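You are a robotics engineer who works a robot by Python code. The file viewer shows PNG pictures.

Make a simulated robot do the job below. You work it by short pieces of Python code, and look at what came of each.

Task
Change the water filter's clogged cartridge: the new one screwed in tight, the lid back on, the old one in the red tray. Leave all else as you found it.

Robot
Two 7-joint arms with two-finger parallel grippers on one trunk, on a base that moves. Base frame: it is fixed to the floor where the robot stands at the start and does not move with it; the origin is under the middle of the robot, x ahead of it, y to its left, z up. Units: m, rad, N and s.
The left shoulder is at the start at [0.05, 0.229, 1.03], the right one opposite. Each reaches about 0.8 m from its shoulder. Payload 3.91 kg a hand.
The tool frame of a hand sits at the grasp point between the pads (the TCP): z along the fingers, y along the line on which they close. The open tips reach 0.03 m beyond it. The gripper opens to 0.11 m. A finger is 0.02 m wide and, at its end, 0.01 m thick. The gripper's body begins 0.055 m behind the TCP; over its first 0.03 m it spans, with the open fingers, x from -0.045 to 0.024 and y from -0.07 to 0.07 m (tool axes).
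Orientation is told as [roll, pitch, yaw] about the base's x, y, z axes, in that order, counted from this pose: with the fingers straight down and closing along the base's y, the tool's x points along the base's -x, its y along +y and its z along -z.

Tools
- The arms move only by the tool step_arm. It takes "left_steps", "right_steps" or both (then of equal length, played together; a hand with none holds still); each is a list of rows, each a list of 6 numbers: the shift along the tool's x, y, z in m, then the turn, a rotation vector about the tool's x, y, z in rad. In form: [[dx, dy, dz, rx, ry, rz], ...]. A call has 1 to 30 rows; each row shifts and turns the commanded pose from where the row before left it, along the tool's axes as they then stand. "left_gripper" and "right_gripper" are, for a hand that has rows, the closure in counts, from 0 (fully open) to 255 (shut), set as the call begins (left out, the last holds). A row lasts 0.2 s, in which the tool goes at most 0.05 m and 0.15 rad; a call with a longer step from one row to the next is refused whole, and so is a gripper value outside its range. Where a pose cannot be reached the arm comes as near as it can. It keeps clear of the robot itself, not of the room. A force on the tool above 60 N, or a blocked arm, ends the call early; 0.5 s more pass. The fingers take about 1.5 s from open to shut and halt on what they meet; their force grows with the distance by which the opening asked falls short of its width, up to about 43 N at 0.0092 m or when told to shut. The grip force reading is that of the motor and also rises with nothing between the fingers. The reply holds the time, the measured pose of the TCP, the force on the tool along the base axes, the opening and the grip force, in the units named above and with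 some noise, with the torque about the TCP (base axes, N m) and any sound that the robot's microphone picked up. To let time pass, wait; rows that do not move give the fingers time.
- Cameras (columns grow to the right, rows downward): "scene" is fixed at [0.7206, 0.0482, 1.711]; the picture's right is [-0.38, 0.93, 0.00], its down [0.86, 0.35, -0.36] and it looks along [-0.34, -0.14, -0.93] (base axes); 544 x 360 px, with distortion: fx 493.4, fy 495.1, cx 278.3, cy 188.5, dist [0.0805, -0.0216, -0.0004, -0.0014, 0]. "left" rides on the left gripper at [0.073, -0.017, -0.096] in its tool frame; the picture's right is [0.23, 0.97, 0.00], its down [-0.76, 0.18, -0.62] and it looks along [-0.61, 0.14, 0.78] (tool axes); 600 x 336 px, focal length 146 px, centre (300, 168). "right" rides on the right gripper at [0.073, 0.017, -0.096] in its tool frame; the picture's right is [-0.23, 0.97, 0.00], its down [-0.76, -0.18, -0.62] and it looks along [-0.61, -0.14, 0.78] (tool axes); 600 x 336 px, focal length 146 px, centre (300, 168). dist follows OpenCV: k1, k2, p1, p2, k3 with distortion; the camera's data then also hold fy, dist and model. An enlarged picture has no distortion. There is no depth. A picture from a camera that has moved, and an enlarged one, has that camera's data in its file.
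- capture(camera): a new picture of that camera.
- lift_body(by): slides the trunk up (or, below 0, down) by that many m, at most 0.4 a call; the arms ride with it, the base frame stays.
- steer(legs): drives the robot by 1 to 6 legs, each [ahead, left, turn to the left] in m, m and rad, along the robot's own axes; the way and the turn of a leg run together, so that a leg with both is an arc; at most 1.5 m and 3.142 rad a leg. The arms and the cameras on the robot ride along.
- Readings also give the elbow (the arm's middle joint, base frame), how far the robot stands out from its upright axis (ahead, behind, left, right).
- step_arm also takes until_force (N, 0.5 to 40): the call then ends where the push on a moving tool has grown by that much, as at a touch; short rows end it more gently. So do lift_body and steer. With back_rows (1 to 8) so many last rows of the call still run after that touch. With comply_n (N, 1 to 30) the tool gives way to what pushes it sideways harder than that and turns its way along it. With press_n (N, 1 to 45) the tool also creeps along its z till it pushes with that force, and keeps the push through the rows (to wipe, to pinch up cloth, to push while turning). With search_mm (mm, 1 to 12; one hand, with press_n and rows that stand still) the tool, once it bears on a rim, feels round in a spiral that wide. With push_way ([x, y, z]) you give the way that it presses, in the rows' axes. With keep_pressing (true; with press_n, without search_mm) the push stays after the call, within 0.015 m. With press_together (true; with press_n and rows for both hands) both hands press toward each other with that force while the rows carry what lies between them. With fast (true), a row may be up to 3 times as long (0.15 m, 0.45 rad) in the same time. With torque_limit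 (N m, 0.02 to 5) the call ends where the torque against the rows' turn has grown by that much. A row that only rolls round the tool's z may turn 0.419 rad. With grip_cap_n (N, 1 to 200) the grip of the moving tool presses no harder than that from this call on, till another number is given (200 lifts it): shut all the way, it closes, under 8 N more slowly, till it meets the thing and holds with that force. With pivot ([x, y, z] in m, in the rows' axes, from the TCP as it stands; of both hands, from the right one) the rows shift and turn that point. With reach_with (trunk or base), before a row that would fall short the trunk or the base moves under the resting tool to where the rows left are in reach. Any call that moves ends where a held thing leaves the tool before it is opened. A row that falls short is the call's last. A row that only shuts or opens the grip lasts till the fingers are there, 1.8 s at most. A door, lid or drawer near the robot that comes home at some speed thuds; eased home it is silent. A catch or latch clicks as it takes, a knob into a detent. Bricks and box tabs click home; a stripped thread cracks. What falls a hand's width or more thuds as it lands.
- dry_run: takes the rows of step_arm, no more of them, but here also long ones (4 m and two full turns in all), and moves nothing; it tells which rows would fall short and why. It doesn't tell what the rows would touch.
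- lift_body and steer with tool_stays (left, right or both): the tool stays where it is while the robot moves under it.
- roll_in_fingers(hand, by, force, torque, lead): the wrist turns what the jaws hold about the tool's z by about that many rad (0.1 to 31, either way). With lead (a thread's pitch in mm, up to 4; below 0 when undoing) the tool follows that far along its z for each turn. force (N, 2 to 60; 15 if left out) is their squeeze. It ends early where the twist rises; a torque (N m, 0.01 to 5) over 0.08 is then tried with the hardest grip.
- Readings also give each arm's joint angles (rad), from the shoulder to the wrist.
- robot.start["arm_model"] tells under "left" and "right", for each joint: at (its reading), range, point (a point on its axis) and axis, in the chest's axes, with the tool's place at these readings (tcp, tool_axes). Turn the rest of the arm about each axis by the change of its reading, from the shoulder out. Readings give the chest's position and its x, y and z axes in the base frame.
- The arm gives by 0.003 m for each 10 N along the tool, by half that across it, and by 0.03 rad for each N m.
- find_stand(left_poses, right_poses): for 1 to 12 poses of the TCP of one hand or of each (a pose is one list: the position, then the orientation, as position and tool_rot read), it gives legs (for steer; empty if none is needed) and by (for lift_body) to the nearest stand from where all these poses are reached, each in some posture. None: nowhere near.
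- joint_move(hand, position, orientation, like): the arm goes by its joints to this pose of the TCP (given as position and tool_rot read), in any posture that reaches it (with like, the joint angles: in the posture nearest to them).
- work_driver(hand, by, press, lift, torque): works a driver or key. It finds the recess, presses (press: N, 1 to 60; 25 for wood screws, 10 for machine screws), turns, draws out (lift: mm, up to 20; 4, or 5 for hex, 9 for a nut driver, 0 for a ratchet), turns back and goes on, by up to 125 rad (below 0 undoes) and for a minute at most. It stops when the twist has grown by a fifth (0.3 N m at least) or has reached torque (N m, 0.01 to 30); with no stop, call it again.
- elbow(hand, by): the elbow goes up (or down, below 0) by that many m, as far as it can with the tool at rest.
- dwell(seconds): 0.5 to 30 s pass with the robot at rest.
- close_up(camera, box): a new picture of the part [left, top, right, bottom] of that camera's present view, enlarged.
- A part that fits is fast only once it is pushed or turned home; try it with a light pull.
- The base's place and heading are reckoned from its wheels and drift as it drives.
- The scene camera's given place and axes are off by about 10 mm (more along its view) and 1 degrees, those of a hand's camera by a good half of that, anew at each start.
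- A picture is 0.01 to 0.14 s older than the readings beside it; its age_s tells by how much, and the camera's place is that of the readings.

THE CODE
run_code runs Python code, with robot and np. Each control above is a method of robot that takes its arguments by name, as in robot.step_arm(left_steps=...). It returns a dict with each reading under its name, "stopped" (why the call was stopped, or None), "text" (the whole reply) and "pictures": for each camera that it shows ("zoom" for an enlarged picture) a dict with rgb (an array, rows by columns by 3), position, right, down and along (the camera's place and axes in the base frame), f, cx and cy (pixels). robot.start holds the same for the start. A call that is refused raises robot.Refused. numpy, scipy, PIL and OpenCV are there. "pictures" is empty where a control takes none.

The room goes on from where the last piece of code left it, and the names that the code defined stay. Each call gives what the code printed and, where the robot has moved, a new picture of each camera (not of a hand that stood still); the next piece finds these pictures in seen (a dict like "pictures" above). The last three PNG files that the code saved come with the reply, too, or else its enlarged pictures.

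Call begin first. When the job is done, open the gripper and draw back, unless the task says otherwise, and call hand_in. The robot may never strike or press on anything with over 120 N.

Request:
begin()

```text
The code runs in /workdir/runs/start0.
time: 0.0
left_position: [0.3989, 0.1199, 1.1661]
left_tool_rot: [0.0, 0.0, 0.001]
left_force: [-0.1, -0.6, 0.2]
left_moment: [-0.01, -0.02, 0.01]
left_gripper_width: 0.11
left_grip_force: 0.2
left_joint angles: [2.288, 0.469, -1.517, 1.412, -0.951, 2.011, -2.035]
left_elbow: [0.2661, 0.3482, 1.2166]
right_position: [0.382, -0.1664, 1.1642]
right_tool_rot: [0.001, 0.0, -0.001]
right_force: [0.2, -0.9, 0.5]
right_moment: [-0.01, 0.01, 0.05]
right_gripper_width: 0.1098
right_grip_force: 0.0
right_joint angles: [2.342, 0.614, -1.571, 1.529, -0.913, 2.011, -2.075]
right_elbow: [0.2368, -0.3941, 1.2141]
trunk travel left (down, up): [-0.25, 0.253]
robot x, y, heading: [0.0035, 0.0022, -0.001]
stands out: [0.445, 0.295, 0.415, 0.453]
chest position: [0.0014, -0.0006, 1.0304]
chest axes: [[1.0, 0.0, 0.0], [0.0, 1.0, 0.0], [0.0, 0.0, 1.0]]
at 0 s; pictures: scene, right, left
```

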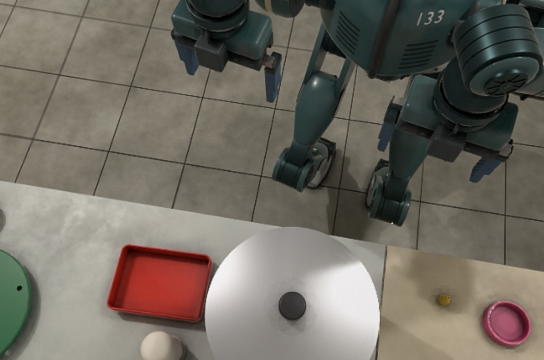

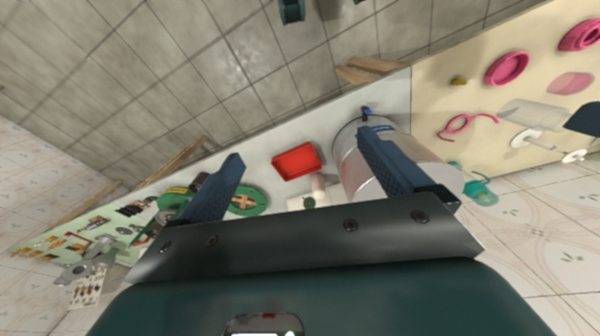

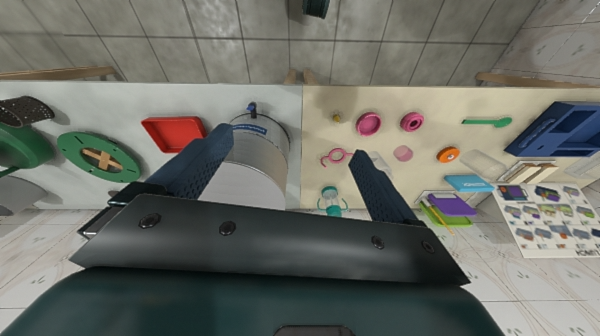

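```python
import json
print(robot.start.keys())
for k,v in robot.start.items():
    if k not in('pictures','text'): print(k, v)
for c,p in robot.start['pictures'].items():
    print(c,{k:v for k,v in p.items() if k!='rgb'})
r=robot.close_up(camera='scene',box=[90,200,400,360])
print(r['text'])
r=robot.close_up(camera='right',box=[260,90,440,220])
r=robot.close_up(camera='left',box=[130,80,330,220])
```

```text
dict_keys(['stopped', 'text', 'time', 'left_position', 'left_tool_rot', 'left_force', 'left_moment', 'left_gripper_width', 'left_grip_force', 'left_joint angles', 'left_elbow', 'right_position', 'right_tool_rot', 'right_force', 'right_moment', 'right_gripper_width', 'right_grip_force', 'right_joint angles', 'right_elbow', 'trunk travel left (down, up)', 'robot x, y, heading', 'stands out', 'chest position', 'chest axes', 'pictures', 'arm_model'])
stopped None
time 0.0
left_position [0.3989, 0.1199, 1.1661]
left_tool_rot [0.0, 0.0, 0.001]
left_force [-0.1, -0.6, 0.2]
left_moment [-0.01, -0.02, 0.01]
left_gripper_width 0.11
left_grip_force 0.2
left_joint angles [2.288, 0.469, -1.517, 1.412, -0.951, 2.011, -2.035]
left_elbow [0.2661, 0.3482, 1.2166]
right_position [0.382, -0.1664, 1.1642]
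right_tool_rot [0.001, 0.0, -0.001]
right_force [0.2, -0.9, 0.5]
right_moment [-0.01, 0.01, 0.05]
right_gripper_width 0.1098
right_grip_force 0.0
right_joint angles [2.342, 0.614, -1.571, 1.529, -0.913, 2.011, -2.075]
right_elbow [0.2368, -0.3941, 1.2141]
trunk travel left (down, up) [-0.25, 0.253]
robot x, y, heading [0.0035, 0.0022, -0.001]
stands out [0.445, 0.295, 0.415, 0.453]
chest position [0.0014, -0.0006, 1.0304]
chest axes [[1.0, 0.0, 0.0], [0.0, 1.0, 0.0], [0.0, 0.0, 1.0]]
arm_model {'left': {'at': [2.28778, 0.46914, -1.51617, 1.41267, -0.95155, 2.00992, -2.03558], 'range': [[-1.15192, 2.96706], [-0.40143, 2.56563], [-2.56563, 2.56563], [0.03491, 2.51327], [-2.86234, 2.86234], [-2.00713, 2.00713], [-3.00197, 3.00197]], 'point': [[0.05, 0.1646, 0.0], [0.05, 0.229, 0.0], [0.1125, 0.271, 0.0545], [0.2645, 0.3513, 0.1884], [0.3159, 0.2855, 0.2398], [0.3988, 0.1206, 0.3267], [0.3989, 0.1206, 0.2717]], 'axis': [[0.0, -1.0, 0.0], [-0.6571, 0.0, 0.7538], [-0.6724, -0.4521, -0.5861], [0.6747, -0.0486, -0.7365], [-0.4066, 0.8083, -0.4258], [0.8933, 0.4495, 0.0005], [-0.0008, 0.0004, 1.0]], 'slides': [False, False, False, False, False, False, False], 'tcp': [0.399, 0.1205, 0.1367], 'tool_axes': [[-1.0, -0.0015, -0.0008], [-0.0015, 1.0, -0.0004], [0.0008, -0.0004, -1.0]]}, 'right': {'at': [2.34293, 0.61366, -1.57097, 1.52891, -0.91351, 2.00992, -2.07432], 'range': [[-1.15192, 2.96706], [-0.40143, 2.56563], [-2.56563, 2.56563], [0.03491, 2.51327], [-2.86234, 2.86234], [-2.00713, 2.00713], [-3.00197, 3.00197]], 'point': [[0.05, -0.1646, 0.0], [0.05, -0.229, 0.0], [0.1045, -0.2826, 0.053], [0.2398, -0.3912, 0.1849], [0.2931, -0.3272, 0.2367], [0.3822, -0.1655, 0.3235], [0.3822, -0.1655, 0.2685]], 'axis': [[0.0, -1.0, 0.0], [0.6977, 0.0, -0.7164], [0.5857, -0.5758, 0.5704], [-0.6976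, 0.0001, 0.7165], [0.4367, 0.7928, 0.4252], [-0.8759, 0.4825, 0.0], [0.0, 0.0, -1.0]], 'slides': [False, False, False, False, False, False, False], 'tcp': [0.3822, -0.1655, 0.1335], 'tool_axes': [[-1.0, 0.0, 0.0], [0.0, 1.0, 0.0], [0.0, 0.0, -1.0]]}}
scene {'position': array([0.7206, 0.0482, 1.711 ]), 'right': array([-0.3761,  0.9266,  0.    ]), 'down': array([ 0.8629,  0.3503, -0.3643]), 'along': array([-0.3375, -0.137 , -0.9313]), 'f': 493.4, 'cx': 278.3, 'cy': 188.5, 'fy': 495.1, 'dist': array([ 0.0805, -0.0216, -0.0004, -0.0014,  0.    ]), 'model': 'radial', 'age_s': 0.091}
right {'position': array([ 0.3089, -0.149 ,  1.2591]), 'right': array([ 0.2256,  0.9742, -0.001 ]), 'down': array([ 0.7615, -0.1757,  0.6239]), 'along': array([ 0.6076, -0.1415, -0.7814]), 'f': 145.8, 'cx': 300.0, 'cy': 168.0, 'age_s': 0.022}
left {'position': array([0.3246, 0.1047, 1.2647]), 'right': array([-2.307e-01,  9.730e-01,  4.000e-04]), 'down': array([0.7596, 0.1798, 0.625 ]), 'along': array([ 0.6081,  0.1445, -0.7806]), 'f': 145.8, 'cx': 300.0, 'cy': 168.0, 'age_s': 0.034}
1.77 times; it has an f, cx and cy of its own
at 0 s; pictures: 002_zoom.png, 003_zoom.png, 004_zoom.png
```

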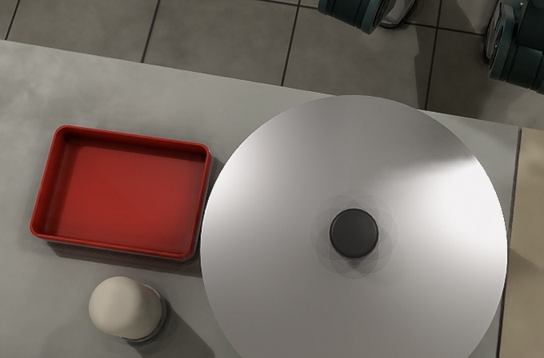

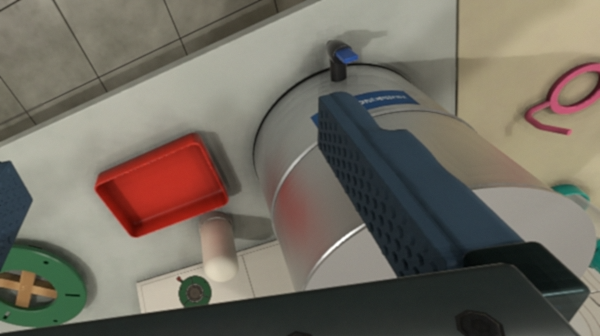

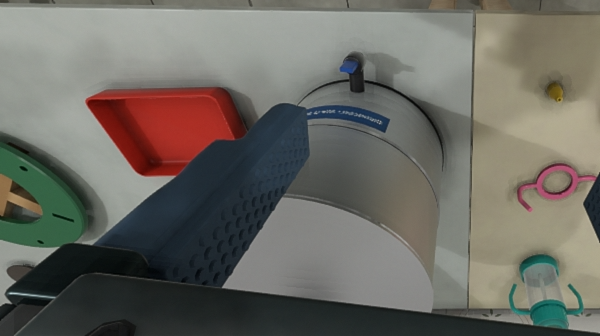

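```python
import cv2
from PIL import Image
from scipy.spatial.transform import Rotation as Rot
np.set_printoptions(precision=4,suppress=True)
def ray(p,u,v):
    fy=p.get('fy',p['f'])
    x=(u-p['cx'])/p['f']; y=(v-p['cy'])/fy
    if 'dist' in p and p['dist'] is not None:
        K=np.array([[p['f'],0,p['cx']],[0,fy,p['cy']],[0,0,1.]])
        x,y=cv2.undistortPoints(np.array([[[u,v]]],float),K,np.array(p['dist'],float))[0,0]
    d=np.array(p['along'])+x*np.array(p['right'])+y*np.array(p['down'])
    return np.array(p['position'],float),d/np.linalg.norm(d)
def onz(p,u,v,z):
    o,d=ray(p,u,v); return o+d*(z-o[2])/d[2]
def proj(p,X):
    X=np.array(X,float)-p['position']
    c=np.array([X@p['right'],X@p['down'],X@p['along']])
    x,y=c[0]/c[2],c[1]/c[2]
    if 'dist' in p and p['dist'] is not None:
        k1,k2,p1,p2,k3=p['dist']; r2=x*x+y*y
        s=1+k1*r2+k2*r2*r2+k3*r2**3
        x,y=x*s+2*p1*x*y+p2*(r2+2*x*x), y*s+p1*(r2+2*y*y)+2*p2*x*y
    return np.array([p['cx']+p['f']*x,p['cy']+p.get('fy',p['f'])*y])
def tri(*obs):
    A=np.zeros((3,3));b=np.zeros(3);R=[]
    for p,u,v in obs:
        o,d=ray(p,u,v);M=np.eye(3)-np.outer(d,d);A+=M;b+=M@o;R.append((M,o))
    X=np.linalg.solve(A,b)
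    return X,[round(float(np.linalg.norm(M@(X-o))),4) for M,o in R]
def zoom(cam,box):
    r=robot.close_up(camera=cam,box=box); return r['pictures']['zoom']
S0=robot.start['pictures']
zs=zoom('scene',[90,200,400,360]); zr=zoom('right',[260,90,440,220]); zl=zoom('left',[130,80,330,220])
print({k:v for k,v in zs.items() if k!='rgb'})
print('tray near-right',tri((zs,58,127),(zr,96,181),(zl,86,98)))
print('tray near-left',tri((zs,211,146),(zr,197,132),(zl,223,88)))
print('tray far-right',tri((zs,31,236),(zr,133,237),(zl,140,176)))
print('table joint',tri((zs,520,128),(zl,475,11)))
print('yellow',tri((S0['scene'],443,299),(zl,556,92),(S0['right'],458,81)))
print('cart top',tri((zs,119,308),(zr,220,268)))
```

```text
{'position': array([0.7206, 0.0482, 1.711 ]), 'right': array([-0.3761,  0.9266,  0.    ]), 'down': array([ 0.8629,  0.3503, -0.3643]), 'along': array([-0.3375, -0.137 , -0.9313]), 'f': 873.8, 'cx': 329.2, 'cy': 27.5, 'age_s': 0.091}
tray near-right (array([ 0.5998, -0.322 ,  0.8167]), [0.017, 0.0083, 0.0129])
tray near-left (array([ 0.5589, -0.1654,  0.7974]), [0.0135, 0.0051, 0.0089])
tray far-right (array([ 0.7129, -0.295 ,  0.82  ]), [0.0192, 0.0106, 0.0106])
table joint (array([0.4025, 0.1426, 0.7476]), [0.0102, 0.0102])
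yellow (array([0.4706, 0.2707, 0.7804]), [0.0042, 0.0067, 0.0033])
cart top (array([ 0.7465, -0.1625,  0.8735]), [0.0128, 0.0128])
at 0 s; pictures: 005_zoom.png, 006_zoom.png, 007_zoom.png
```

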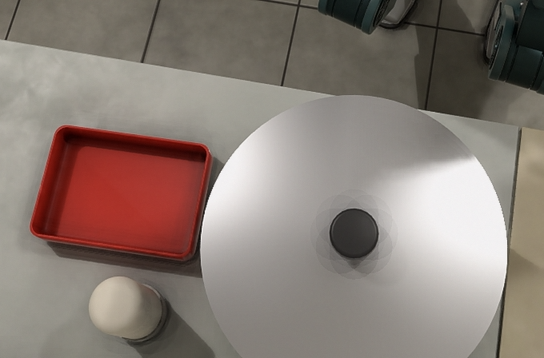

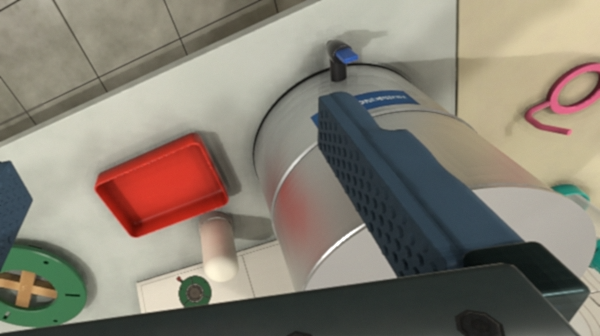

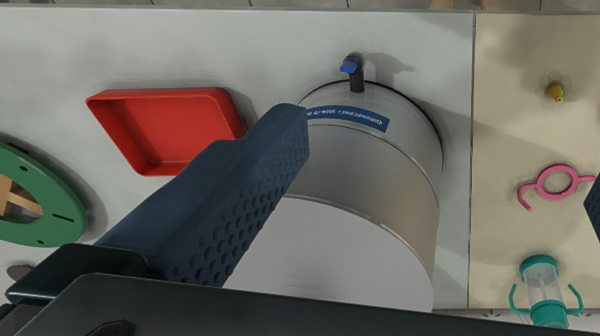

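```python
R0=np.diag([-1.,1,-1])
ST={'r':robot.start}
def upd(r):
    if 'left_position' in r or 'right_position' in r:
        d=dict(ST['r']); d.update(r); ST['r']=d
    return r
def Rof(rpy): return Rot.from_euler('xyz',rpy).as_matrix()@R0
def rpyof(R): return Rot.from_matrix(R@R0.T).as_euler('xyz')
def pose(h):
    r=ST['r']; return np.array(r[h+'_position']),Rof(r[h+'_tool_rot'])
def show(r,hs=('left','right')):
    print('t',r.get('time'),'stopped:',r.get('stopped'))
    for h in hs:
        if h+'_position' in r:
            print(' ',h,r[h+'_position'],r[h+'_tool_rot'],'F',r[h+'_force'],'M',r[h+'_moment'],'w',r[h+'_gripper_width'],'g',r[h+'_grip_force'],'q',r[h+'_joint angles'],'elb',r[h+'_elbow'])
    known=('time','left_','right_','trunk travel','robot x','stands out','chest ','at ')
    for l in r['text'].split('\n'):
        if not l.startswith(known): print('  >>',l)
def rows_to(p0,Ra,p1,Rb,ds=0.03,dr=0.1):
    rv=Rot.from_matrix(Ra.T@Rb).as_rotvec()
    n=int(max(1,np.ceil(np.linalg.norm(p1-p0)/ds),np.ceil(np.linalg.norm(rv)/dr)))
    rows=[];R=Ra.copy()
    for i in range(n):
        rows.append(list(map(float,np.r_[R.T@(p1-p0)/n,rv/n]))); R=R@Rot.from_rotvec(rv/n).as_matrix()
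    return rows
def plan(h,p=None,rpy=None,ds=0.03,dr=0.1):
    p0,Ra=pose(h)
    p1=p0 if p is None else np.array(p,float)
    Rb=Ra if rpy is None else (Rof(rpy) if np.ndim(rpy)==1 else rpy)
    return rows_to(p0,Ra,p1,Rb,ds,dr)
def dry(h,p=None,rpy=None):
    r=robot.dry_run(**{h+'_steps':plan(h,p,rpy,0.05,0.15)}); print(r['text']); return r
def step(h,rows,g=None,quiet=False,**kw):
    a={h+'_steps':rows}; 
    if g is not None: a[h+'_gripper']=int(g)
    a.update(kw); r=upd(robot.step_arm(**a))
    if not quiet: show(r,(h,))
    return r
def go(h,p=None,rpy=None,g=None,ds=0.03,dr=0.1,quiet=False,**kw):
    rows=plan(h,p,rpy,ds,dr)
    while rows:
        r=step(h,rows[:30],g,quiet=quiet or len(rows)>30,**kw); rows=rows[30:]
        if r['stopped']:
            if quiet or rows: show(r,(h,))
            break
    return r
def cap(c): return robot.capture(camera=c)['pictures'][c]
def save(p,name,s=2):
    im=Image.fromarray(np.asarray(p['rgb'] if isinstance(p,dict) else p).astype(np.uint8)); im.resize((im.width*s,im.height*s),Image.LANCZOS).save(name)
r=upd(robot.lift_body(by=0.2)); show(r); print(r['text'])
```

```text
t 3.0 stopped: None
  left [0.3993, 0.1191, 1.3661] [0.0, 0.0, 0.001] F [-0.3, 0.0, 0.4] M [0.02, 0.0, 0.01] w 0.11 g 0.1 q [2.288, 0.468, -1.515, 1.41, -0.951, 2.011, -2.035] elb [0.266, 0.3513, 1.4164]
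  right [0.383, -0.1672, 1.3632] [0.001, 0.0, -0.001] F [-0.5, 0.6, -1.3] M [0.01, 0.02, 0.0] w 0.1098 g 0.0 q [2.344, 0.613, -1.573, 1.525, -0.913, 2.011, -2.075] elb [0.2428, -0.3906, 1.413]
time: 3.0
left_position: [0.3993, 0.1191, 1.3661]
left_tool_rot: [0.0, 0.0, 0.001]
left_force: [-0.3, 0.0, 0.4]
left_moment: [0.02, 0.0, 0.01]
left_gripper_width: 0.11
left_grip_force: 0.1
left_joint angles: [2.288, 0.468, -1.515, 1.41, -0.951, 2.011, -2.035]
left_elbow: [0.266, 0.3513, 1.4164]
right_position: [0.383, -0.1672, 1.3632]
right_tool_rot: [0.001, 0.0, -0.001]
right_force: [-0.5, 0.6, -1.3]
right_moment: [0.01, 0.02, 0.0]
right_gripper_width: 0.1098
right_grip_force: 0.0
right_joint angles: [2.344, 0.613, -1.573, 1.525, -0.913, 2.011, -2.075]
right_elbow: [0.2428, -0.3906, 1.413]
trunk travel left (down, up): [-0.45, 0.053]
robot x, y, heading: [0.0035, 0.0022, -0.001]
stands out: [0.445, 0.295, 0.415, 0.453]
chest position: [-0.0001, 0.0005, 1.2274]
chest axes: [[1.0, 0.0, -0.0001], [0.0, 1.0, 0.0], [0.0001, 0.0, 1.0]]
at 3 s; pictures: scene, right, left
```

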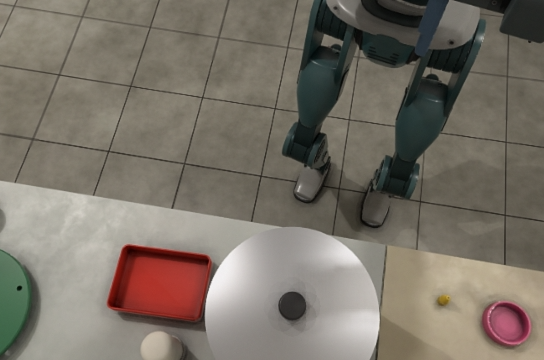

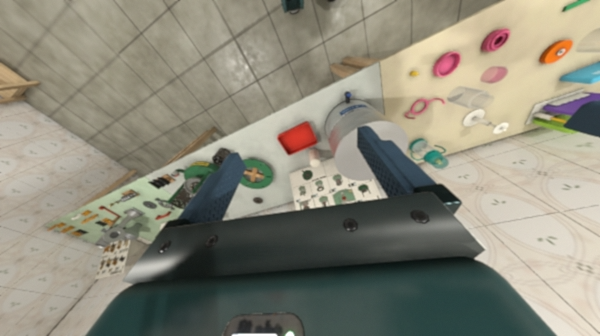

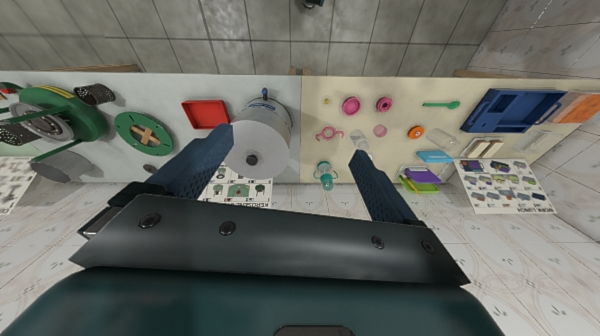

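```python
S1=dict(seen)
zl1=zoom('left',[170,70,330,200]); zr1=zoom('right',[260,80,420,210]); zp=zoom('right',[280,155,390,215])
```

```text
at 3 s; pictures: 010_zoom.png, 011_zoom.png, 012_zoom.png
```

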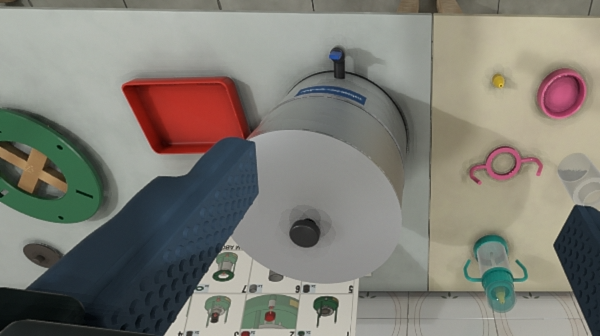

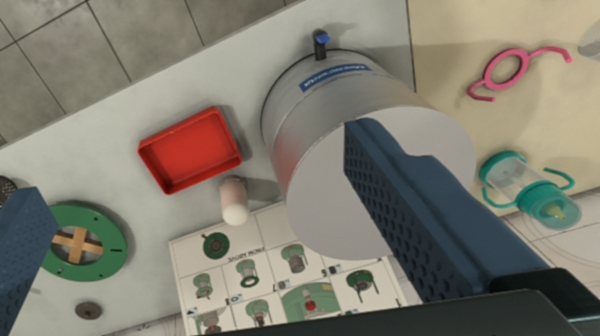

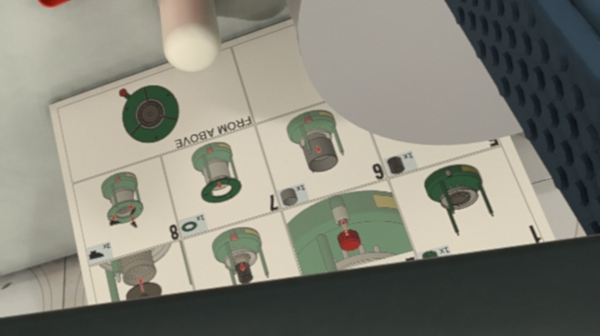

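```python
print('knob',tri((zs,354,233),(zl1,305,233)))
print('tray NR',tri((zl,86,98),(zl1,122,84)), tri((zr,96,181),(zr1,138,146)), tri((zl1,122,84),(zr1,138,146)))
print('tray NL',tri((zl,223,88),(zl1,229,78),(zr,197,132),(zr1,215,106)))
print('joint',tri((zl,475,11),(zl1,433,14)))
print('cart top',tri((zr,220,268),(zr1,235,213)), tri((zs,119,308),(zr1,235,213)))
for z in (1.05,1.1,1.15):
    P=np.array([onz(zl1,u,v,z) for u,v in [(290,130),(350,145),(393,185),(402,225),(380,268),(320,284),(260,264)]])
    A=np.c_[2*P[:,:2],np.ones(len(P))];s=np.linalg.lstsq(A,(P[:,:2]**2).sum(1),rcond=None)[0]
    Q=np.array([onz(zs,u,v,z) for u,v in [(355,95),(201,245),(508,250),(240,140),(470,145),(240,355),(478,345)]])
    A=np.c_[2*Q[:,:2],np.ones(len(Q))];t=np.linalg.lstsq(A,(Q[:,:2]**2).sum(1),rcond=None)[0]
    W=np.array([onz(zr1,u,v,z) for u,v in [(390,106),(445,113),(475,150),(290,190),(310,148),(300,238),(360,260)]])
    A=np.c_[2*W[:,:2],np.ones(len(W))];w=np.linalg.lstsq(A,(W[:,:2]**2).sum(1),rcond=None)[0]
    print(z,s[:2],np.sqrt(s[2]+s[:2]@s[:2]),t[:2],np.sqrt(t[2]+t[:2]@t[:2]),w[:2],np.sqrt(w[2]+w[:2]@w[:2]))
for u,v in [(0,10),(433,14),(599,15)]: print('edge',onz(zl1,u,v,0.77))
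print('far edge',onz(zl1,430,291,0.77))
dry('right',[0.62,0.0,1.25]); dry('left',[0.62,0.0,1.25])
```

```text
knob (array([0.6284, 0.0235, 1.0761]), [0.0072, 0.0072])
tray NR (array([ 0.5956, -0.3294,  0.8285]), [0.0018, 0.0018]) (array([ 0.5968, -0.3291,  0.8084]), [0.0004, 0.0004]) (array([ 0.5856, -0.3209,  0.8408]), [0.003, 0.003])
tray NL (array([ 0.5542, -0.1721,  0.8061]), [0.0017, 0.0025, 0.0025, 0.0018])
joint (array([0.3871, 0.126 , 0.8469]), [0.0013, 0.0013])
cart top (array([ 0.7299, -0.1739,  0.8925]), [0.0002, 0.0002]) (array([ 0.748 , -0.1641,  0.8616]), [0.0119, 0.0119])
1.05 [0.6221 0.0187] 0.11734852521319827 [0.6309 0.0317] 0.11410216873005656 [0.624  0.0174] 0.11626370819489845
1.1 [0.5859 0.0291] 0.10306212087752535 [0.6377 0.033 ] 0.10547114235107956 [ 0.5854 -0.0029] 0.10201221172580072
1.15 [0.5497 0.0395] 0.08877571654185612 [0.6445 0.0342] 0.09684011597210244 [ 0.5467 -0.0233] 0.08776071525670238
edge [ 0.5451 -0.5258  0.77  ]
edge [0.3955 0.1274 0.77  ]
edge [0.337  0.3795 0.77  ]
far edge [0.9795 0.2621 0.77  ]
right hand would fall short: row 6, 7 (row 6: the arm is stretched; short by 0.007 m and 0.0 rad; no clear posture reaches the last pose from here; it does with the base 0.1 m ahead and 0.0 to the left; it does with the tool turned by [0.367, -0.367, 0.0] rad about the base axes; with reach_with the robot looks for a place from which the rows are in reach)
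left hand would fall short: row 5, 6 (row 5: the arm is stretched; short by 0.008 m and 0.0 rad; no clear posture reaches the last pose from here; it does with the base 0.1 m ahead and 0.0 to the left; it does with the tool turned by [0.0, -0.524, 0.0] rad about the base axes; with reach_with the robot looks for a place from which the rows are in reach)
at 3 s; pictures: scene
```

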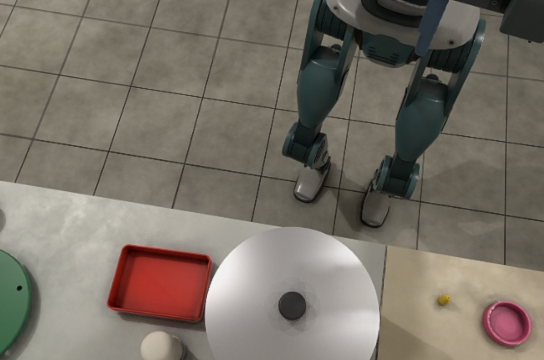

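```python
def go2(pl=None,rl=None,pr=None,rr=None,ds=0.03,dr=0.1,**kw):
    a=plan('left',pl,rl,ds,dr); b=plan('right',pr,rr,ds,dr); n=max(len(a),len(b))
    def re(h,p,rp):
        p0,Ra=pose(h); p1=p0 if p is None else np.array(p,float); Rb=Ra if rp is None else (Rof(rp) if np.ndim(rp)==1 else rp)
        rv=Rot.from_matrix(Ra.T@Rb).as_rotvec(); rows=[];R=Ra.copy()
        for i in range(n):
            rows.append(list(map(float,np.r_[R.T@(p1-p0)/n,rv/n]))); R=R@Rot.from_rotvec(rv/n).as_matrix()
        return rows
    r=upd(robot.step_arm(left_steps=re('left',pl,rl),right_steps=re('right',pr,rr),**kw)); show(r); return r
go2([0.36,0.18,1.24],[0,0,0],[0.36,-0.2,1.24],[0,0,0])
r=upd(robot.steer(legs=[[0,0,0.227],[0.0,-0.14,0],[0.16,0,0]])); show(r); print(r['robot x, y, heading'],r['stands out'])
```

```text
t 4.5 stopped: None
  left [0.3582, 0.181, 1.2394] [-0.001, -0.001, 0.001] F [-0.3, 0.5, -0.4] M [0.0, -0.01, 0.0] w 0.11 g 0.0 q [2.271, 0.827, -1.723, 1.974, -0.995, 1.721, -1.984] elb [0.2231, 0.4452, 1.3712]
  right [0.3593, -0.199, 1.2407] [0.001, 0.0, -0.001] F [-0.9, 0.6, -0.1] M [0.01, -0.03, 0.01] w 0.1098 g 0.0 q [2.325, 0.871, -1.792, 1.977, -0.99, 1.719, -2.046] elb [0.2117, -0.4554, 1.3751]
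  >> left joints allow a turn about the tool's z of: [1.047, -5.411]
  >> right joints allow a turn about the tool's z of: [5.411, -1.047]
t 8.6 stopped: None
  left [0.4971, 0.1578, 1.2394] [-0.001, 0.0, 0.228] F [0.7, 0.0, -0.4] M [-0.01, -0.01, 0.0] w 0.11 g 0.0 q [2.271, 0.826, -1.723, 1.97, -0.995, 1.724, -1.986] elb [0.3073, 0.384, 1.3723]
  right [0.5835, -0.2099, 1.2406] [0.002, 0.002, 0.225] F [0.1, -1.1, -0.1] M [0.02, 0.0, -0.01] w 0.1098 g 0.0 q [2.325, 0.869, -1.792, 1.974, -0.988, 1.721, -2.046] elb [0.4949, -0.4925, 1.3775]
[0.1838, -0.0974, 0.224] [0.406, 0.295, 0.506, 0.518]
at 9 s; pictures: scene, right, left
```

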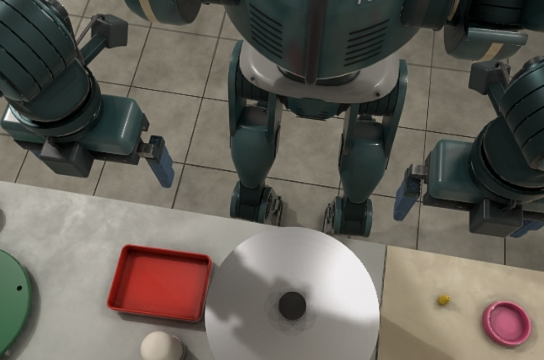

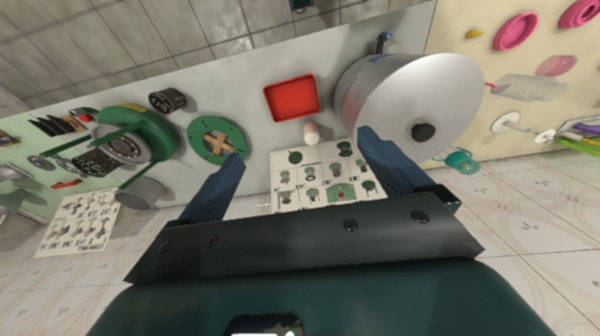

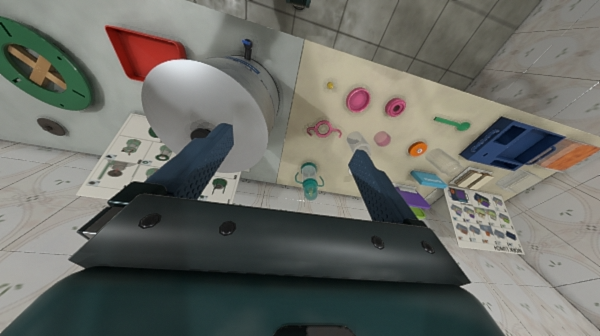

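```python
TH=0.225
U=np.array([np.cos(TH),np.sin(TH),0]);V=np.array([-np.sin(TH),np.cos(TH),0])
def T(u,v,z): return u*U+v*V+np.array([0,0,z])
def Ti(p): p=np.array(p); return np.array([p@U,p@V,p[2]])
VIEWS=[]
def snap(h,box=None,tag=''):
    if box is None: p=cap(h)
    else: p=zoom(h,box)
    p=dict(p); p['h']=h; p['tag']=tag; p['tp'],p['tR']=pose(h); VIEWS.append(p); return p
def boxat(h,X,w=150):
    p=cap(h); c=proj(p,X); hh=w*336/600
    l=int(np.clip(c[0]-w/2,0,600-w)); t=int(np.clip(c[1]-hh/2,0,336-hh)); return [l,t,int(l+w),int(t+hh)]
a=snap('right',[240,60,390,144]); 
a=snap('right',[350,40,510,160]); 
go('right',T(0.58,-0.38,1.05),[0,0,TH])
a=snap('right',boxat('right',[0.73,-0.174,0.84],150))
```

```text
t 10.5 stopped: None
  right [0.6507, -0.2416, 1.0507] [0.002, 0.002, 0.225] F [-0.8, 0.7, 0.2] M [-0.04, -0.02, 0.03] w 0.1098 g 0.1 q [1.955, 0.963, -2.014, 1.981, -1.419, 1.374, -2.187] elb [0.52, -0.5068, 1.2951]
  >> right joints allow a turn about the tool's z of: [5.236, -0.698]
at 11 s; pictures: scene, right, 019_zoom.png, 020_zoom.png, 023_zoom.png
```

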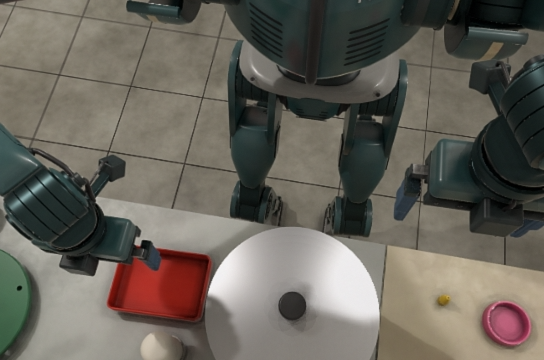

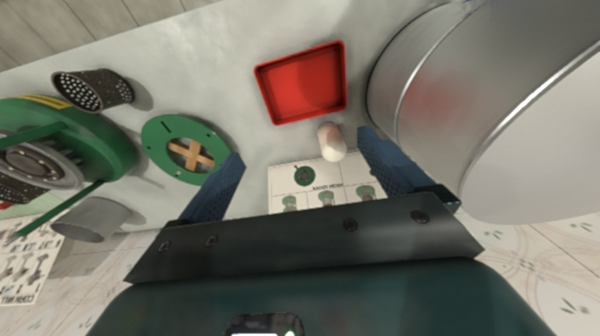

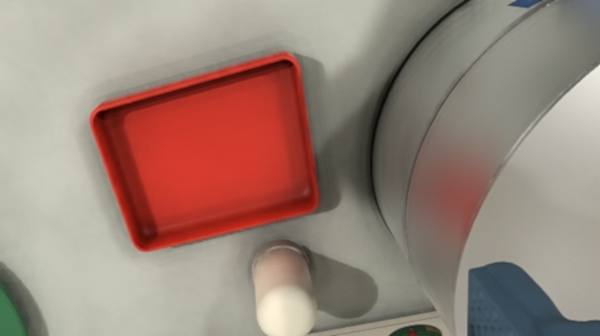

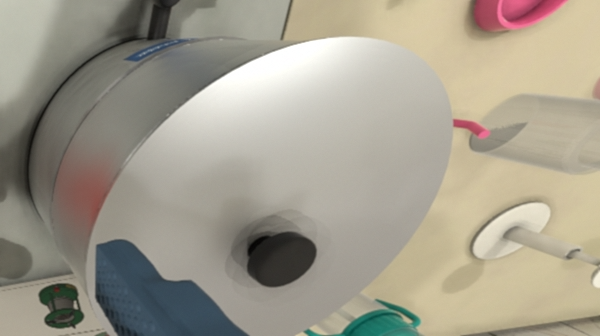

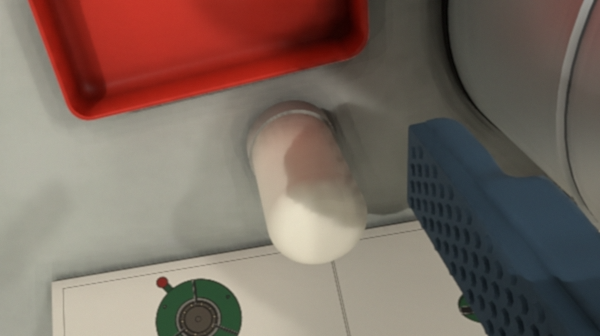

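```python
def RT(yaw=0,pitch=0,roll=0):
    return Rot.from_euler('xyz',[roll,pitch,TH+yaw]).as_matrix()@R0
CAL={'right':[],'left':[]}
def calsnap(h,X,w=200):
    r=upd(robot.dwell(seconds=0.5))
    p=snap(h,boxat(h,X,w)); CAL[h].append(p); return p
X=T(0.74,-0.33,0.78)
calsnap('right',X)
for (u,v,z,yaw,pit,rol) in [(0.62,-0.40,1.08,-0.5,0,0),(0.66,-0.38,1.12,0.5,0,0),(0.62,-0.38,1.1,0,-0.4,0),(0.62,-0.45,1.1,0,-0.2,0.3),(0.56,-0.37,0.93,0,-0.6,0)]:
    r=go('right',T(u,v,z),RT(yaw,pit,rol))
    if r['stopped']: break
    calsnap('right',X)
a=snap('right',boxat('right',[0.73,-0.174,0.83],170))
```

```text
t 12.6 stopped: None
  right [0.6932, -0.2507, 1.0802] [-0.002, -0.005, -0.272] F [-0.4, 0.4, -0.4] M [0.02, -0.02, 0.01] w 0.1098 g 0.0 q [2.016, 0.916, -2.023, 1.801, -1.337, 1.428, -1.836] elb [0.5242, -0.4987, 1.308]
  >> right joints allow a turn about the tool's z of: [4.887, -1.047]
t 15.6 stopped: None
  right [0.7277, -0.2243, 1.1206] [0.002, -0.002, 0.726] F [-0.4, -0.2, -0.1] M [0.01, -0.02, -0.02] w 0.1098 g 0.0 q [1.969, 0.794, -1.887, 1.597, -1.295, 1.536, -2.889] elb [0.544, -0.4654, 1.3093]
  >> right joints allow a turn about the tool's z of: [6.109, 0.0]
t 18.0 stopped: None
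  right [0.6896, -0.2329, 1.1] [0.005, -0.399, 0.22] F [-0.3, 1.1, 0.1] M [0.03, -0.02, 0.01] w 0.1098 g 0.0 q [2.032, 1.037, -1.957, 2.101, -1.716, 1.267, -2.058] elb [0.5011, -0.5274, 1.2998]
  >> right joints allow a turn about the tool's z of: [5.061, -0.873]
t 19.8 stopped: None
  right [0.7023, -0.3011, 1.1016] [0.307, -0.21, 0.224] F [0.0, 0.2, 0.1] M [0.0, 0.02, 0.01] w 0.1098 g 0.0 q [1.963, 1.257, -1.888, 1.854, -1.29, 1.255, -2.616] elb [0.4573, -0.567, 1.2666]
  >> right joints allow a turn about the tool's z of: [5.585, -0.349]
t 22.1 stopped: None
  right [0.629, -0.2357, 0.928] [-0.005, -0.594, 0.229] F [-0.2, 0.0, -1.7] M [0.0, -0.01, 0.0] w 0.1098 g 0.0 q [1.553, 1.068, -2.145, 2.318, -2.662, 1.108, -1.511] elb [0.5079, -0.5295, 1.2137]
  >> right joints allow a turn about the tool's z of: [5.411, -1.745]
at 23 s; pictures: scene, right, 043_zoom.png, 047_zoom.png, 049_zoom.png
```

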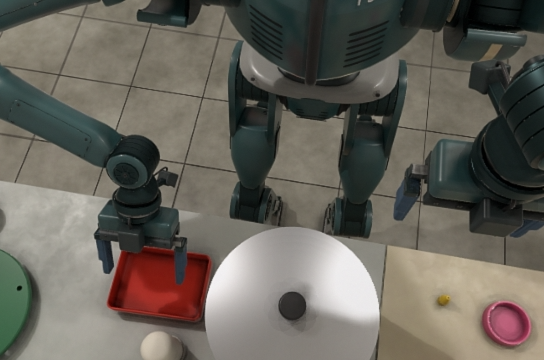

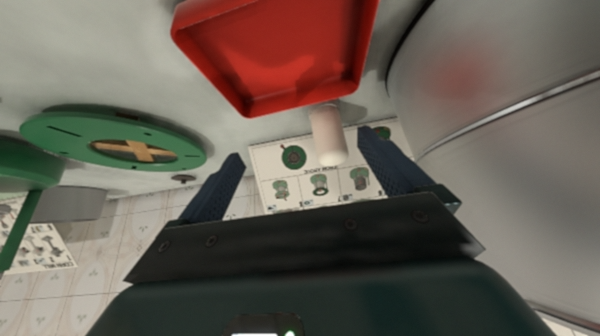

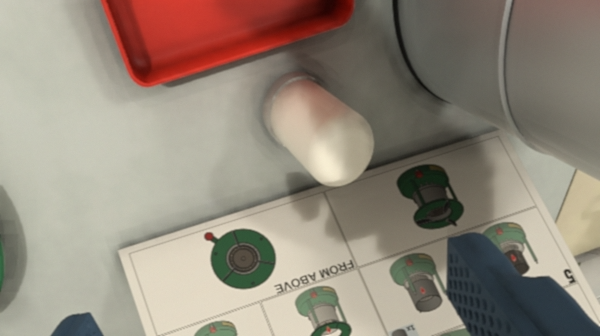

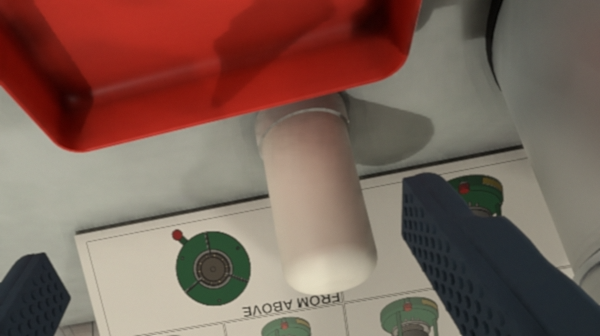

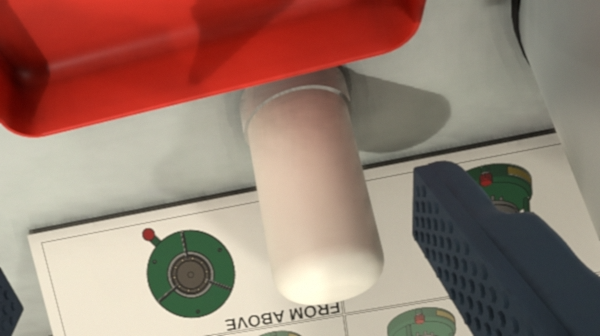

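```python
from scipy.optimize import least_squares
def projN(p,X):
    X=np.asarray(X,float)-p['position']
    c=np.stack([X@p['right'],X@p['down'],X@p['along']],-1)
    return np.stack([p['cx']+p['f']*c[...,0]/c[...,2],p['cy']+p.get('fy',p['f'])*c[...,1]/c[...,2]],-1)
def ortho(p,z,u0,u1,v0,v1,res=0.0005):
    uu,vv=np.meshgrid(np.arange(u0,u1,res),np.arange(v0,v1,res),indexing='ij')
    X=uu[...,None]*U+vv[...,None]*V+np.array([0,0,z])
    px=projN(p,X).astype(np.float32)
    return cv2.remap(np.asarray(p['rgb']).astype(np.uint8),px[...,0],px[...,1],cv2.INTER_CUBIC),px
def tracks(views,z,box,res=0.0005):
    sift=cv2.SIFT_create(contrastThreshold=0.02);F=[]
    for p in views:
        im,px=ortho(p,z,*box,res); k,d=sift.detectAndCompute(cv2.cvtColor(im,cv2.COLOR_RGB2GRAY),None)
        pts=np.array([a.pt for a in k],np.float32)
        uv=np.stack([cv2.remap(px[...,i].copy(),pts[:,:1].copy(),pts[:,1:].copy(),cv2.INTER_LINEAR)[:,0] for i in (0,1)],-1)
        F.append((pts,d,uv))
    M=[]
    for i in range(len(F)):
        for j in range(i+1,len(F)):
            m=cv2.BFMatcher().knnMatch(F[i][1],F[j][1],k=2)
            g=[(a.queryIdx,a.trainIdx) for a,b in m if a.distance<0.75*b.distance and np.linalg.norm(F[i][0][a.queryIdx]-F[j][0][a.trainIdx])*res<0.04]
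            if len(g)<8: continue
            g=np.array(g);H,inl=cv2.findHomography(F[i][0][g[:,0]],F[j][0][g[:,1]],cv2.RANSAC,1.5)
            if H is None: continue
            g=g[inl[:,0]>0]
            if len(g)<8: continue
            print(i,j,len(g),end='; ')
            M.append((i,j,F[i][2][g[:,0]],F[j][2][g[:,1]]))
    return M
def corr(p,x):
    # x: rotvec (camera axes), shift (camera axes)
    C=np.stack([p['right'],p['down'],p['along']],1); q=dict(p)
    C2=C@Rot.from_rotvec(x[:3]).as_matrix()
    q['position']=p['position']+C@x[3:6]; q['right'],q['down'],q['along']=C2.T
    return q
def onzN(p,uv,z):
    d=p['along']+np.outer((uv[:,0]-p['cx'])/p['f'],p['right'])+np.outer((uv[:,1]-p['cy'])/p['f'],p['down'])
    return p['position']+d*((z-p['position'][2])/d[:,2])[:,None]
def calib(views,M,z0=0.775):
    n=len(views)
    def f(x):
        Q=[corr(corr(p,x[:6]),x[7+6*i:13+6*i]) for i,p in enumerate(views)];o=[]
        for i,j,a,b in M:
            o.append(((onzN(Q[i],a,x[6])-onzN(Q[j],b,x[6]))[:,:2]/0.0005/np.sqrt(max(1,len(a)/10))).ravel())
        o.append(x[:3]/0.01);o.append(x[3:6]/0.005)
        o.append((x[7:].reshape(n,6)/np.array([.001,.001,.001,.0006,.0006,.0006])).ravel())
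        return np.concatenate(o)
    x0=np.zeros(7+6*n);x0[6]=z0
    s=least_squares(f,x0,loss='soft_l1',x_scale=0.001)
    cov=np.linalg.inv(s.jac.T@s.jac)
    print('\n',s.x[:7],np.sqrt(np.diag(cov))[:7],'rms',np.sqrt(np.mean(s.fun**2)),np.sqrt(np.mean(f(x0)**2)));print(s.x[7:].reshape(n,6))
    return s.x[:6],s.x[6]
M=tracks(CAL['right'],0.775,(0.70,0.92,-0.46,-0.1))
XR,ZT=calib(CAL['right'],M)
Image.fromarray(np.hstack([ortho(corr(p,XR),ZT,0.6,0.92,-0.5,-0.15,0.001)[0] for p in CAL['right']])).save('o.png')
```

```text
0 1 18; 0 2 30; 0 3 55; 0 4 39; 1 2 31; 1 3 40; 1 4 28; 2 3 38; 2 4 60; 3 4 68; 
 [-0.0071 -0.0085  0.0266 -0.0026 -0.0356  0.1309  1.0543] [0.0113 0.0148 0.0265 0.0042 0.0035 0.0036 0.0047] rms 5.2992779307371585 14.974384788594309
[[-0.     -0.     -0.     -0.0014  0.0677 -0.0001]
 [-0.      0.      0.      0.0002  0.016  -0.0051]
 [ 0.     -0.      0.      0.0003 -0.0386  0.0005]
 [ 0.     -0.     -0.     -0.0169 -0.0001 -0.0003]
 [ 0.     -0.      0.      0.0367 -0.017   0.0098]
 [ 0.      0.      0.      0.      0.      0.    ]]
at 23 s; pictures: none, as the robot has not moved
```

```python
def calib(views,M,z0=0.775):
    n=len(views)
    def f(x):
        Q=[corr(corr(p,x[:6]),x[7+6*i:13+6*i]) for i,p in enumerate(views)];o=[]
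        for i,j,a,b in M:
            o.append(((projN(Q[j],onzN(Q[i],a,x[6]))-b)/0.5/np.sqrt(max(1,len(a)/10))).ravel())
        o.append(x[:3]/0.01);o.append(x[3:6]/0.005)
        o.append((x[7:].reshape(n,6)/np.array([.0015,.0015,.0015,.0008,.0008,.0008])).ravel())
        return np.concatenate(o)
    x0=np.zeros(7+6*n);x0[6]=z0
    s=least_squares(f,x0,x_scale=0.001)
    cov=np.linalg.inv(s.jac.T@s.jac)
    print('\n',s.x[:7],np.sqrt(np.diag(cov))[:7],'rms',np.sqrt(np.mean(s.fun**2)),np.sqrt(np.mean(f(x0)**2)));print(s.x[7:].reshape(n,6))
    return s.x[:6],s.x[6]
XR,ZT=calib(CAL['right'],M)
O=[ortho(corr(p,XR),ZT,0.6,0.92,-0.5,-0.15,0.001)[0] for p in CAL['right']]
Image.fromarray(np.vstack([np.hstack(O[:3]),np.hstack(O[3:])])).save('o.png')
for p in CAL['right']:
    print(p['tR'].T@(p['position']-p['tp']),p['f'],p['cx'],p['cy'])
```

```text
[ 0.091  -0.1065 -0.0462  0.0427  0.0189  0.0257  0.7946] [0.0032 0.0042 0.0045 0.0018 0.002  0.0022 0.0035] rms 3.2178524213851163 11.308643106264196
[[ 0.0081  0.0035 -0.0206 -0.0009  0.0028  0.001 ]
 [-0.0113  0.0042 -0.0133 -0.0028  0.0014 -0.0033]
 [-0.007  -0.0037  0.0237  0.0057 -0.0012 -0.0035]
 [ 0.0134  0.0117 -0.017   0.0017 -0.0035  0.0069]
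 [-0.0011 -0.0182  0.0263 -0.0026  0.0011 -0.0006]
 [ 0.      0.      0.      0.      0.      0.    ]]
[ 0.0751  0.0159 -0.0941] 437.3 210.0 228.0
[ 0.0721  0.0151 -0.0955] 437.3 150.0 348.0
[ 0.0746  0.0167 -0.0958] 437.3 276.0 309.0
[ 0.0729  0.0169 -0.0961] 437.3 249.0 444.0
[ 0.0713  0.0168 -0.0951] 437.3 276.0 360.0
[ 0.0717  0.0176 -0.0961] 437.3 231.0 300.0
at 23 s; pictures: o.png
```

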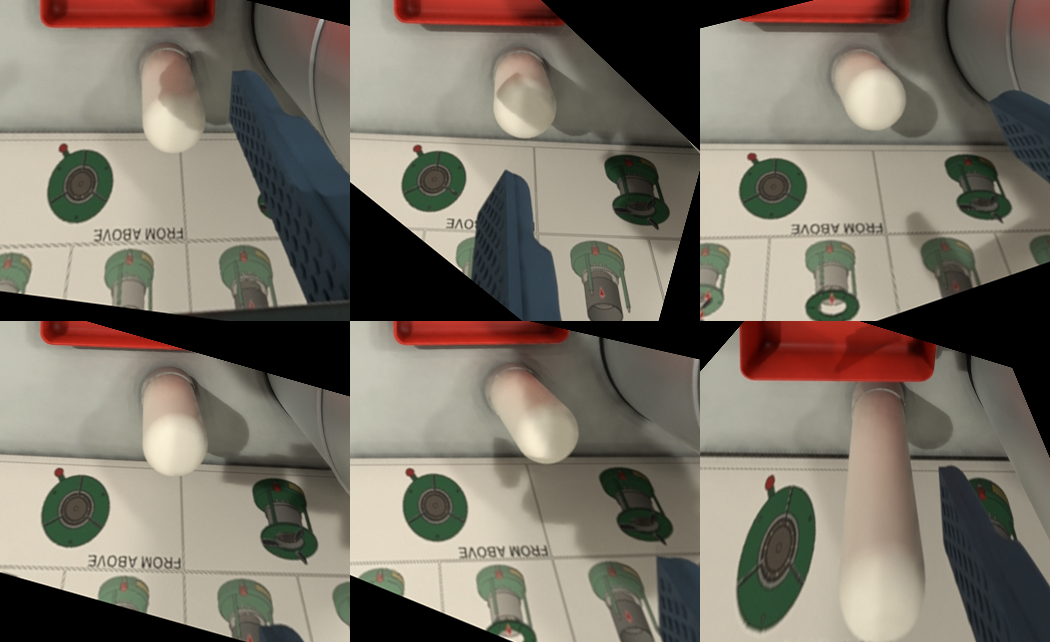

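```python
def onplane(p,uv,pl):
    # z = pl0 + pl1*(u-0.8) + pl2*(v+0.3)
    n=np.array([0,0,1.])-pl[1]*U-pl[2]*V; c=pl[0]-0.8*pl[1]+0.3*pl[2]
    d=p['along']+np.outer((uv[:,0]-p['cx'])/p['f'],p['right'])+np.outer((uv[:,1]-p['cy'])/p['f'],p['down'])
    return p['position']+d*((c-p['position']@n)/(d@n))[:,None]
def calib(views,M,pl0):
    n=len(views)
    def f(x):
        Q=[corr(corr(p,x[:6]),x[9+6*i:15+6*i]) for i,p in enumerate(views)];o=[]
        for i,j,a,b in M:
            o.append(((projN(Q[j],onplane(Q[i],a,x[6:9]))-b)/0.5/np.sqrt(max(1,len(a)/10))).ravel())
        o.append(x[:3]/0.01);o.append(x[3:6]/0.005)
        o.append((x[9:].reshape(n,6)/np.array([.0015,.0015,.0015,.001,.001,.001])).ravel())
        return np.concatenate(o)
    x0=np.zeros(9+6*n);x0[6:9]=pl0
    s=least_squares(f,x0,x_scale=0.001)
    cov=np.linalg.inv(s.jac.T@s.jac)
    print('\n',s.x[:9],np.sqrt(np.diag(cov))[:9],'rms',np.sqrt(np.mean(s.fun**2)),np.sqrt(np.mean(f(x0)**2)));print(s.x[9:].reshape(n,6))
    return s.x[:6],s.x[6:9]
XR,PL=calib(CAL['right'],M,[0.8,0.3,0])
def orthoP(p,pl,u0,u1,v0,v1,res=0.0005):
    uu,vv=np.meshgrid(np.arange(u0,u1,res/np.sqrt(1+pl[1]**2)),np.arange(v0,v1,res),indexing='ij')
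    X=uu[...,None]*U+vv[...,None]*V+(pl[0]+pl[1]*(uu-0.8)+pl[2]*(vv+0.3))[...,None]*np.array([0,0,1.])
    px=projN(p,X).astype(np.float32)
    return cv2.remap(np.asarray(p['rgb']).astype(np.uint8),px[...,0],px[...,1],cv2.INTER_CUBIC),px
O=[orthoP(corr(p,XR),PL,0.68,0.92,-0.5,-0.15,0.001)[0] for p in CAL['right']]
Image.fromarray(np.vstack([np.hstack(O[:3]),np.hstack(O[3:])])).save('o.png')
```

```text
[ 0.0011  0.004  -0.0013  0.0013  0.0007  0.0027  0.851   1.6923 -0.042 ] [0.0029 0.0044 0.0053 0.0021 0.0021 0.0025 0.0078 0.0378 0.0161] rms 0.2595686607126976 6.704085054492363
[[ 0.0001  0.0007 -0.0004  0.0009 -0.0001 -0.0002]
 [-0.0001 -0.0003 -0.0001 -0.0005  0.0002  0.0002]
 [ 0.0002 -0.0009  0.0001 -0.0004 -0.0002 -0.    ]
 [-0.0004  0.0003 -0.0004  0.0003  0.0003  0.0002]
 [ 0.0003  0.0004  0.0008 -0.0002 -0.0002 -0.0001]
 [ 0.      0.      0.      0.      0.      0.    ]]
at 23 s; pictures: o.png
```

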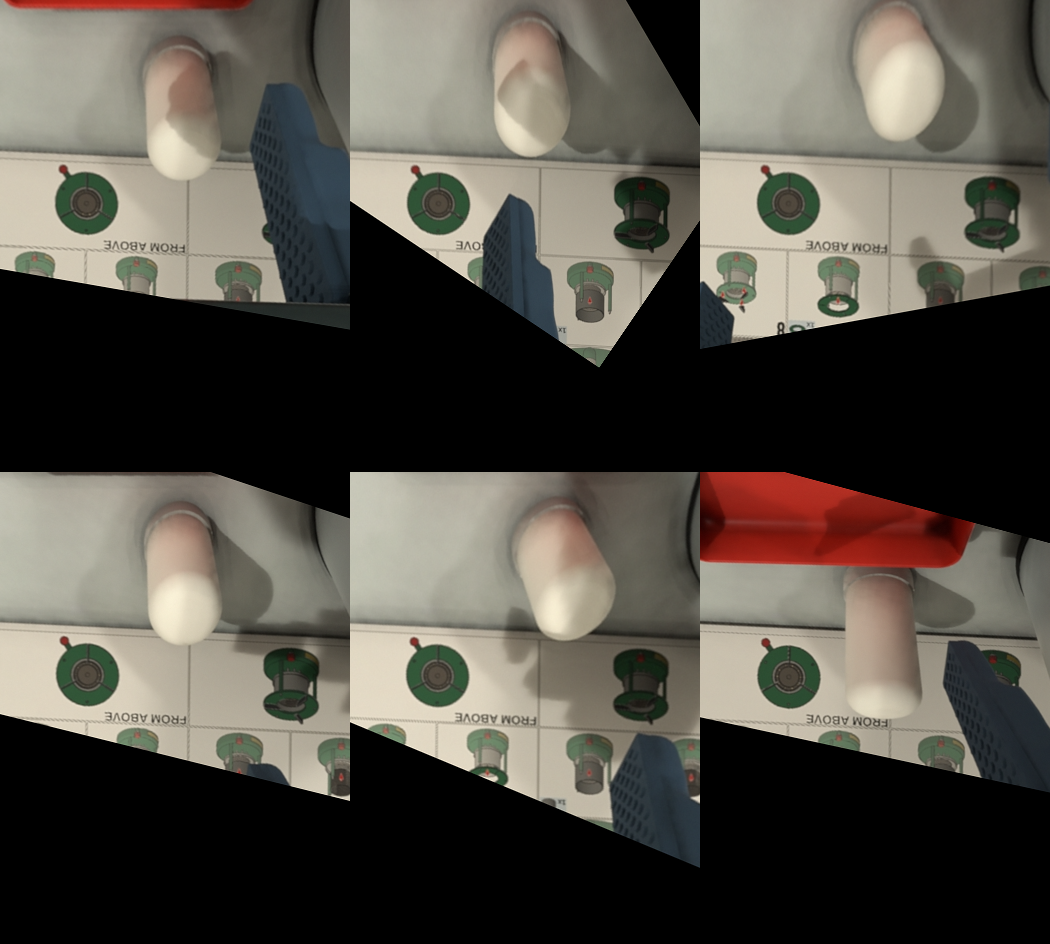

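```python
def ortho(p,z,u0,u1,v0,v1,res=0.0005):
    pl=[z,0,0] if np.ndim(z)==0 else z
    return orthoP(p,pl,u0,u1,v0,v1,res)
M=tracks(CAL['right'],PL,(0.755,0.90,-0.48,-0.1))
XR,PL=calib(CAL['right'],M,PL)
XC={'right':XR,'left':np.zeros(6)}
def C(p): return corr(p,XC[p['h']])
c=[C(p) for p in CAL['right']]
print('poster corner',Ti(tri((c[4],118,250),(c[5],76,233))[0]))
def draw(p,curves,name=None,s=2):
    im=cv2.resize(np.asarray(p['rgb']).astype(np.uint8),None,fx=s,fy=s,interpolation=cv2.INTER_CUBIC)
    cols=[(0,255,0),(255,0,255),(0,255,255),(255,255,0),(0,0,255)]
    for k,X in enumerate(curves):
        px=(projN(p,np.atleast_2d(X))+0.5)*s-0.5
        for a in px: 
            if np.all(np.abs(a)<1e4): cv2.circle(im,(int(round(a[0])),int(round(a[1]))),1,cols[k%5],-1)
    if name: Image.fromarray(im).save(name)
    return im
def circ(c,r,n=40):
    a=np.linspace(0,2*np.pi,n,endpoint=False); return np.array(c)+r*np.stack([np.cos(a),np.sin(a),0*a],1)
Image.fromarray(np.vstack([np.hstack([p['rgb'] for p in CAL['right'][i:i+2]]) for i in (0,2,4)]).astype(np.uint8)).save('v.png')
```

```text
0 1 31; 0 2 71; 0 3 67; 0 4 61; 0 5 58; 1 2 41; 1 3 49; 1 4 39; 1 5 30; 2 3 65; 2 4 117; 2 5 41; 3 4 108; 3 5 78; 4 5 53; 
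 [-0.0001  0.0055 -0.0013  0.0009 -0.0006  0.0033  0.8551  1.7261 -0.0358] [0.0027 0.0036 0.004  0.0018 0.0017 0.0022 0.0038 0.0213 0.0074] rms 0.22161499901513998 1.525009882398017
[[-0.0002  0.0011  0.0005  0.0009  0.0001 -0.0003]
 [-0.0003 -0.0005 -0.0004 -0.0004  0.0002  0.0001]
 [ 0.     -0.0005 -0.0001 -0.0001 -0.0003  0.0003]
 [-0.      0.0003 -0.0001  0.0004  0.0004  0.    ]
 [ 0.0003  0.0005  0.0003  0.0001 -0.0003 -0.0002]
 [ 0.0002 -0.0009 -0.0001 -0.0009 -0.0002  0.0003]]
poster corner [ 0.7594 -0.521   0.7825]
at 23 s; pictures: v.png
```

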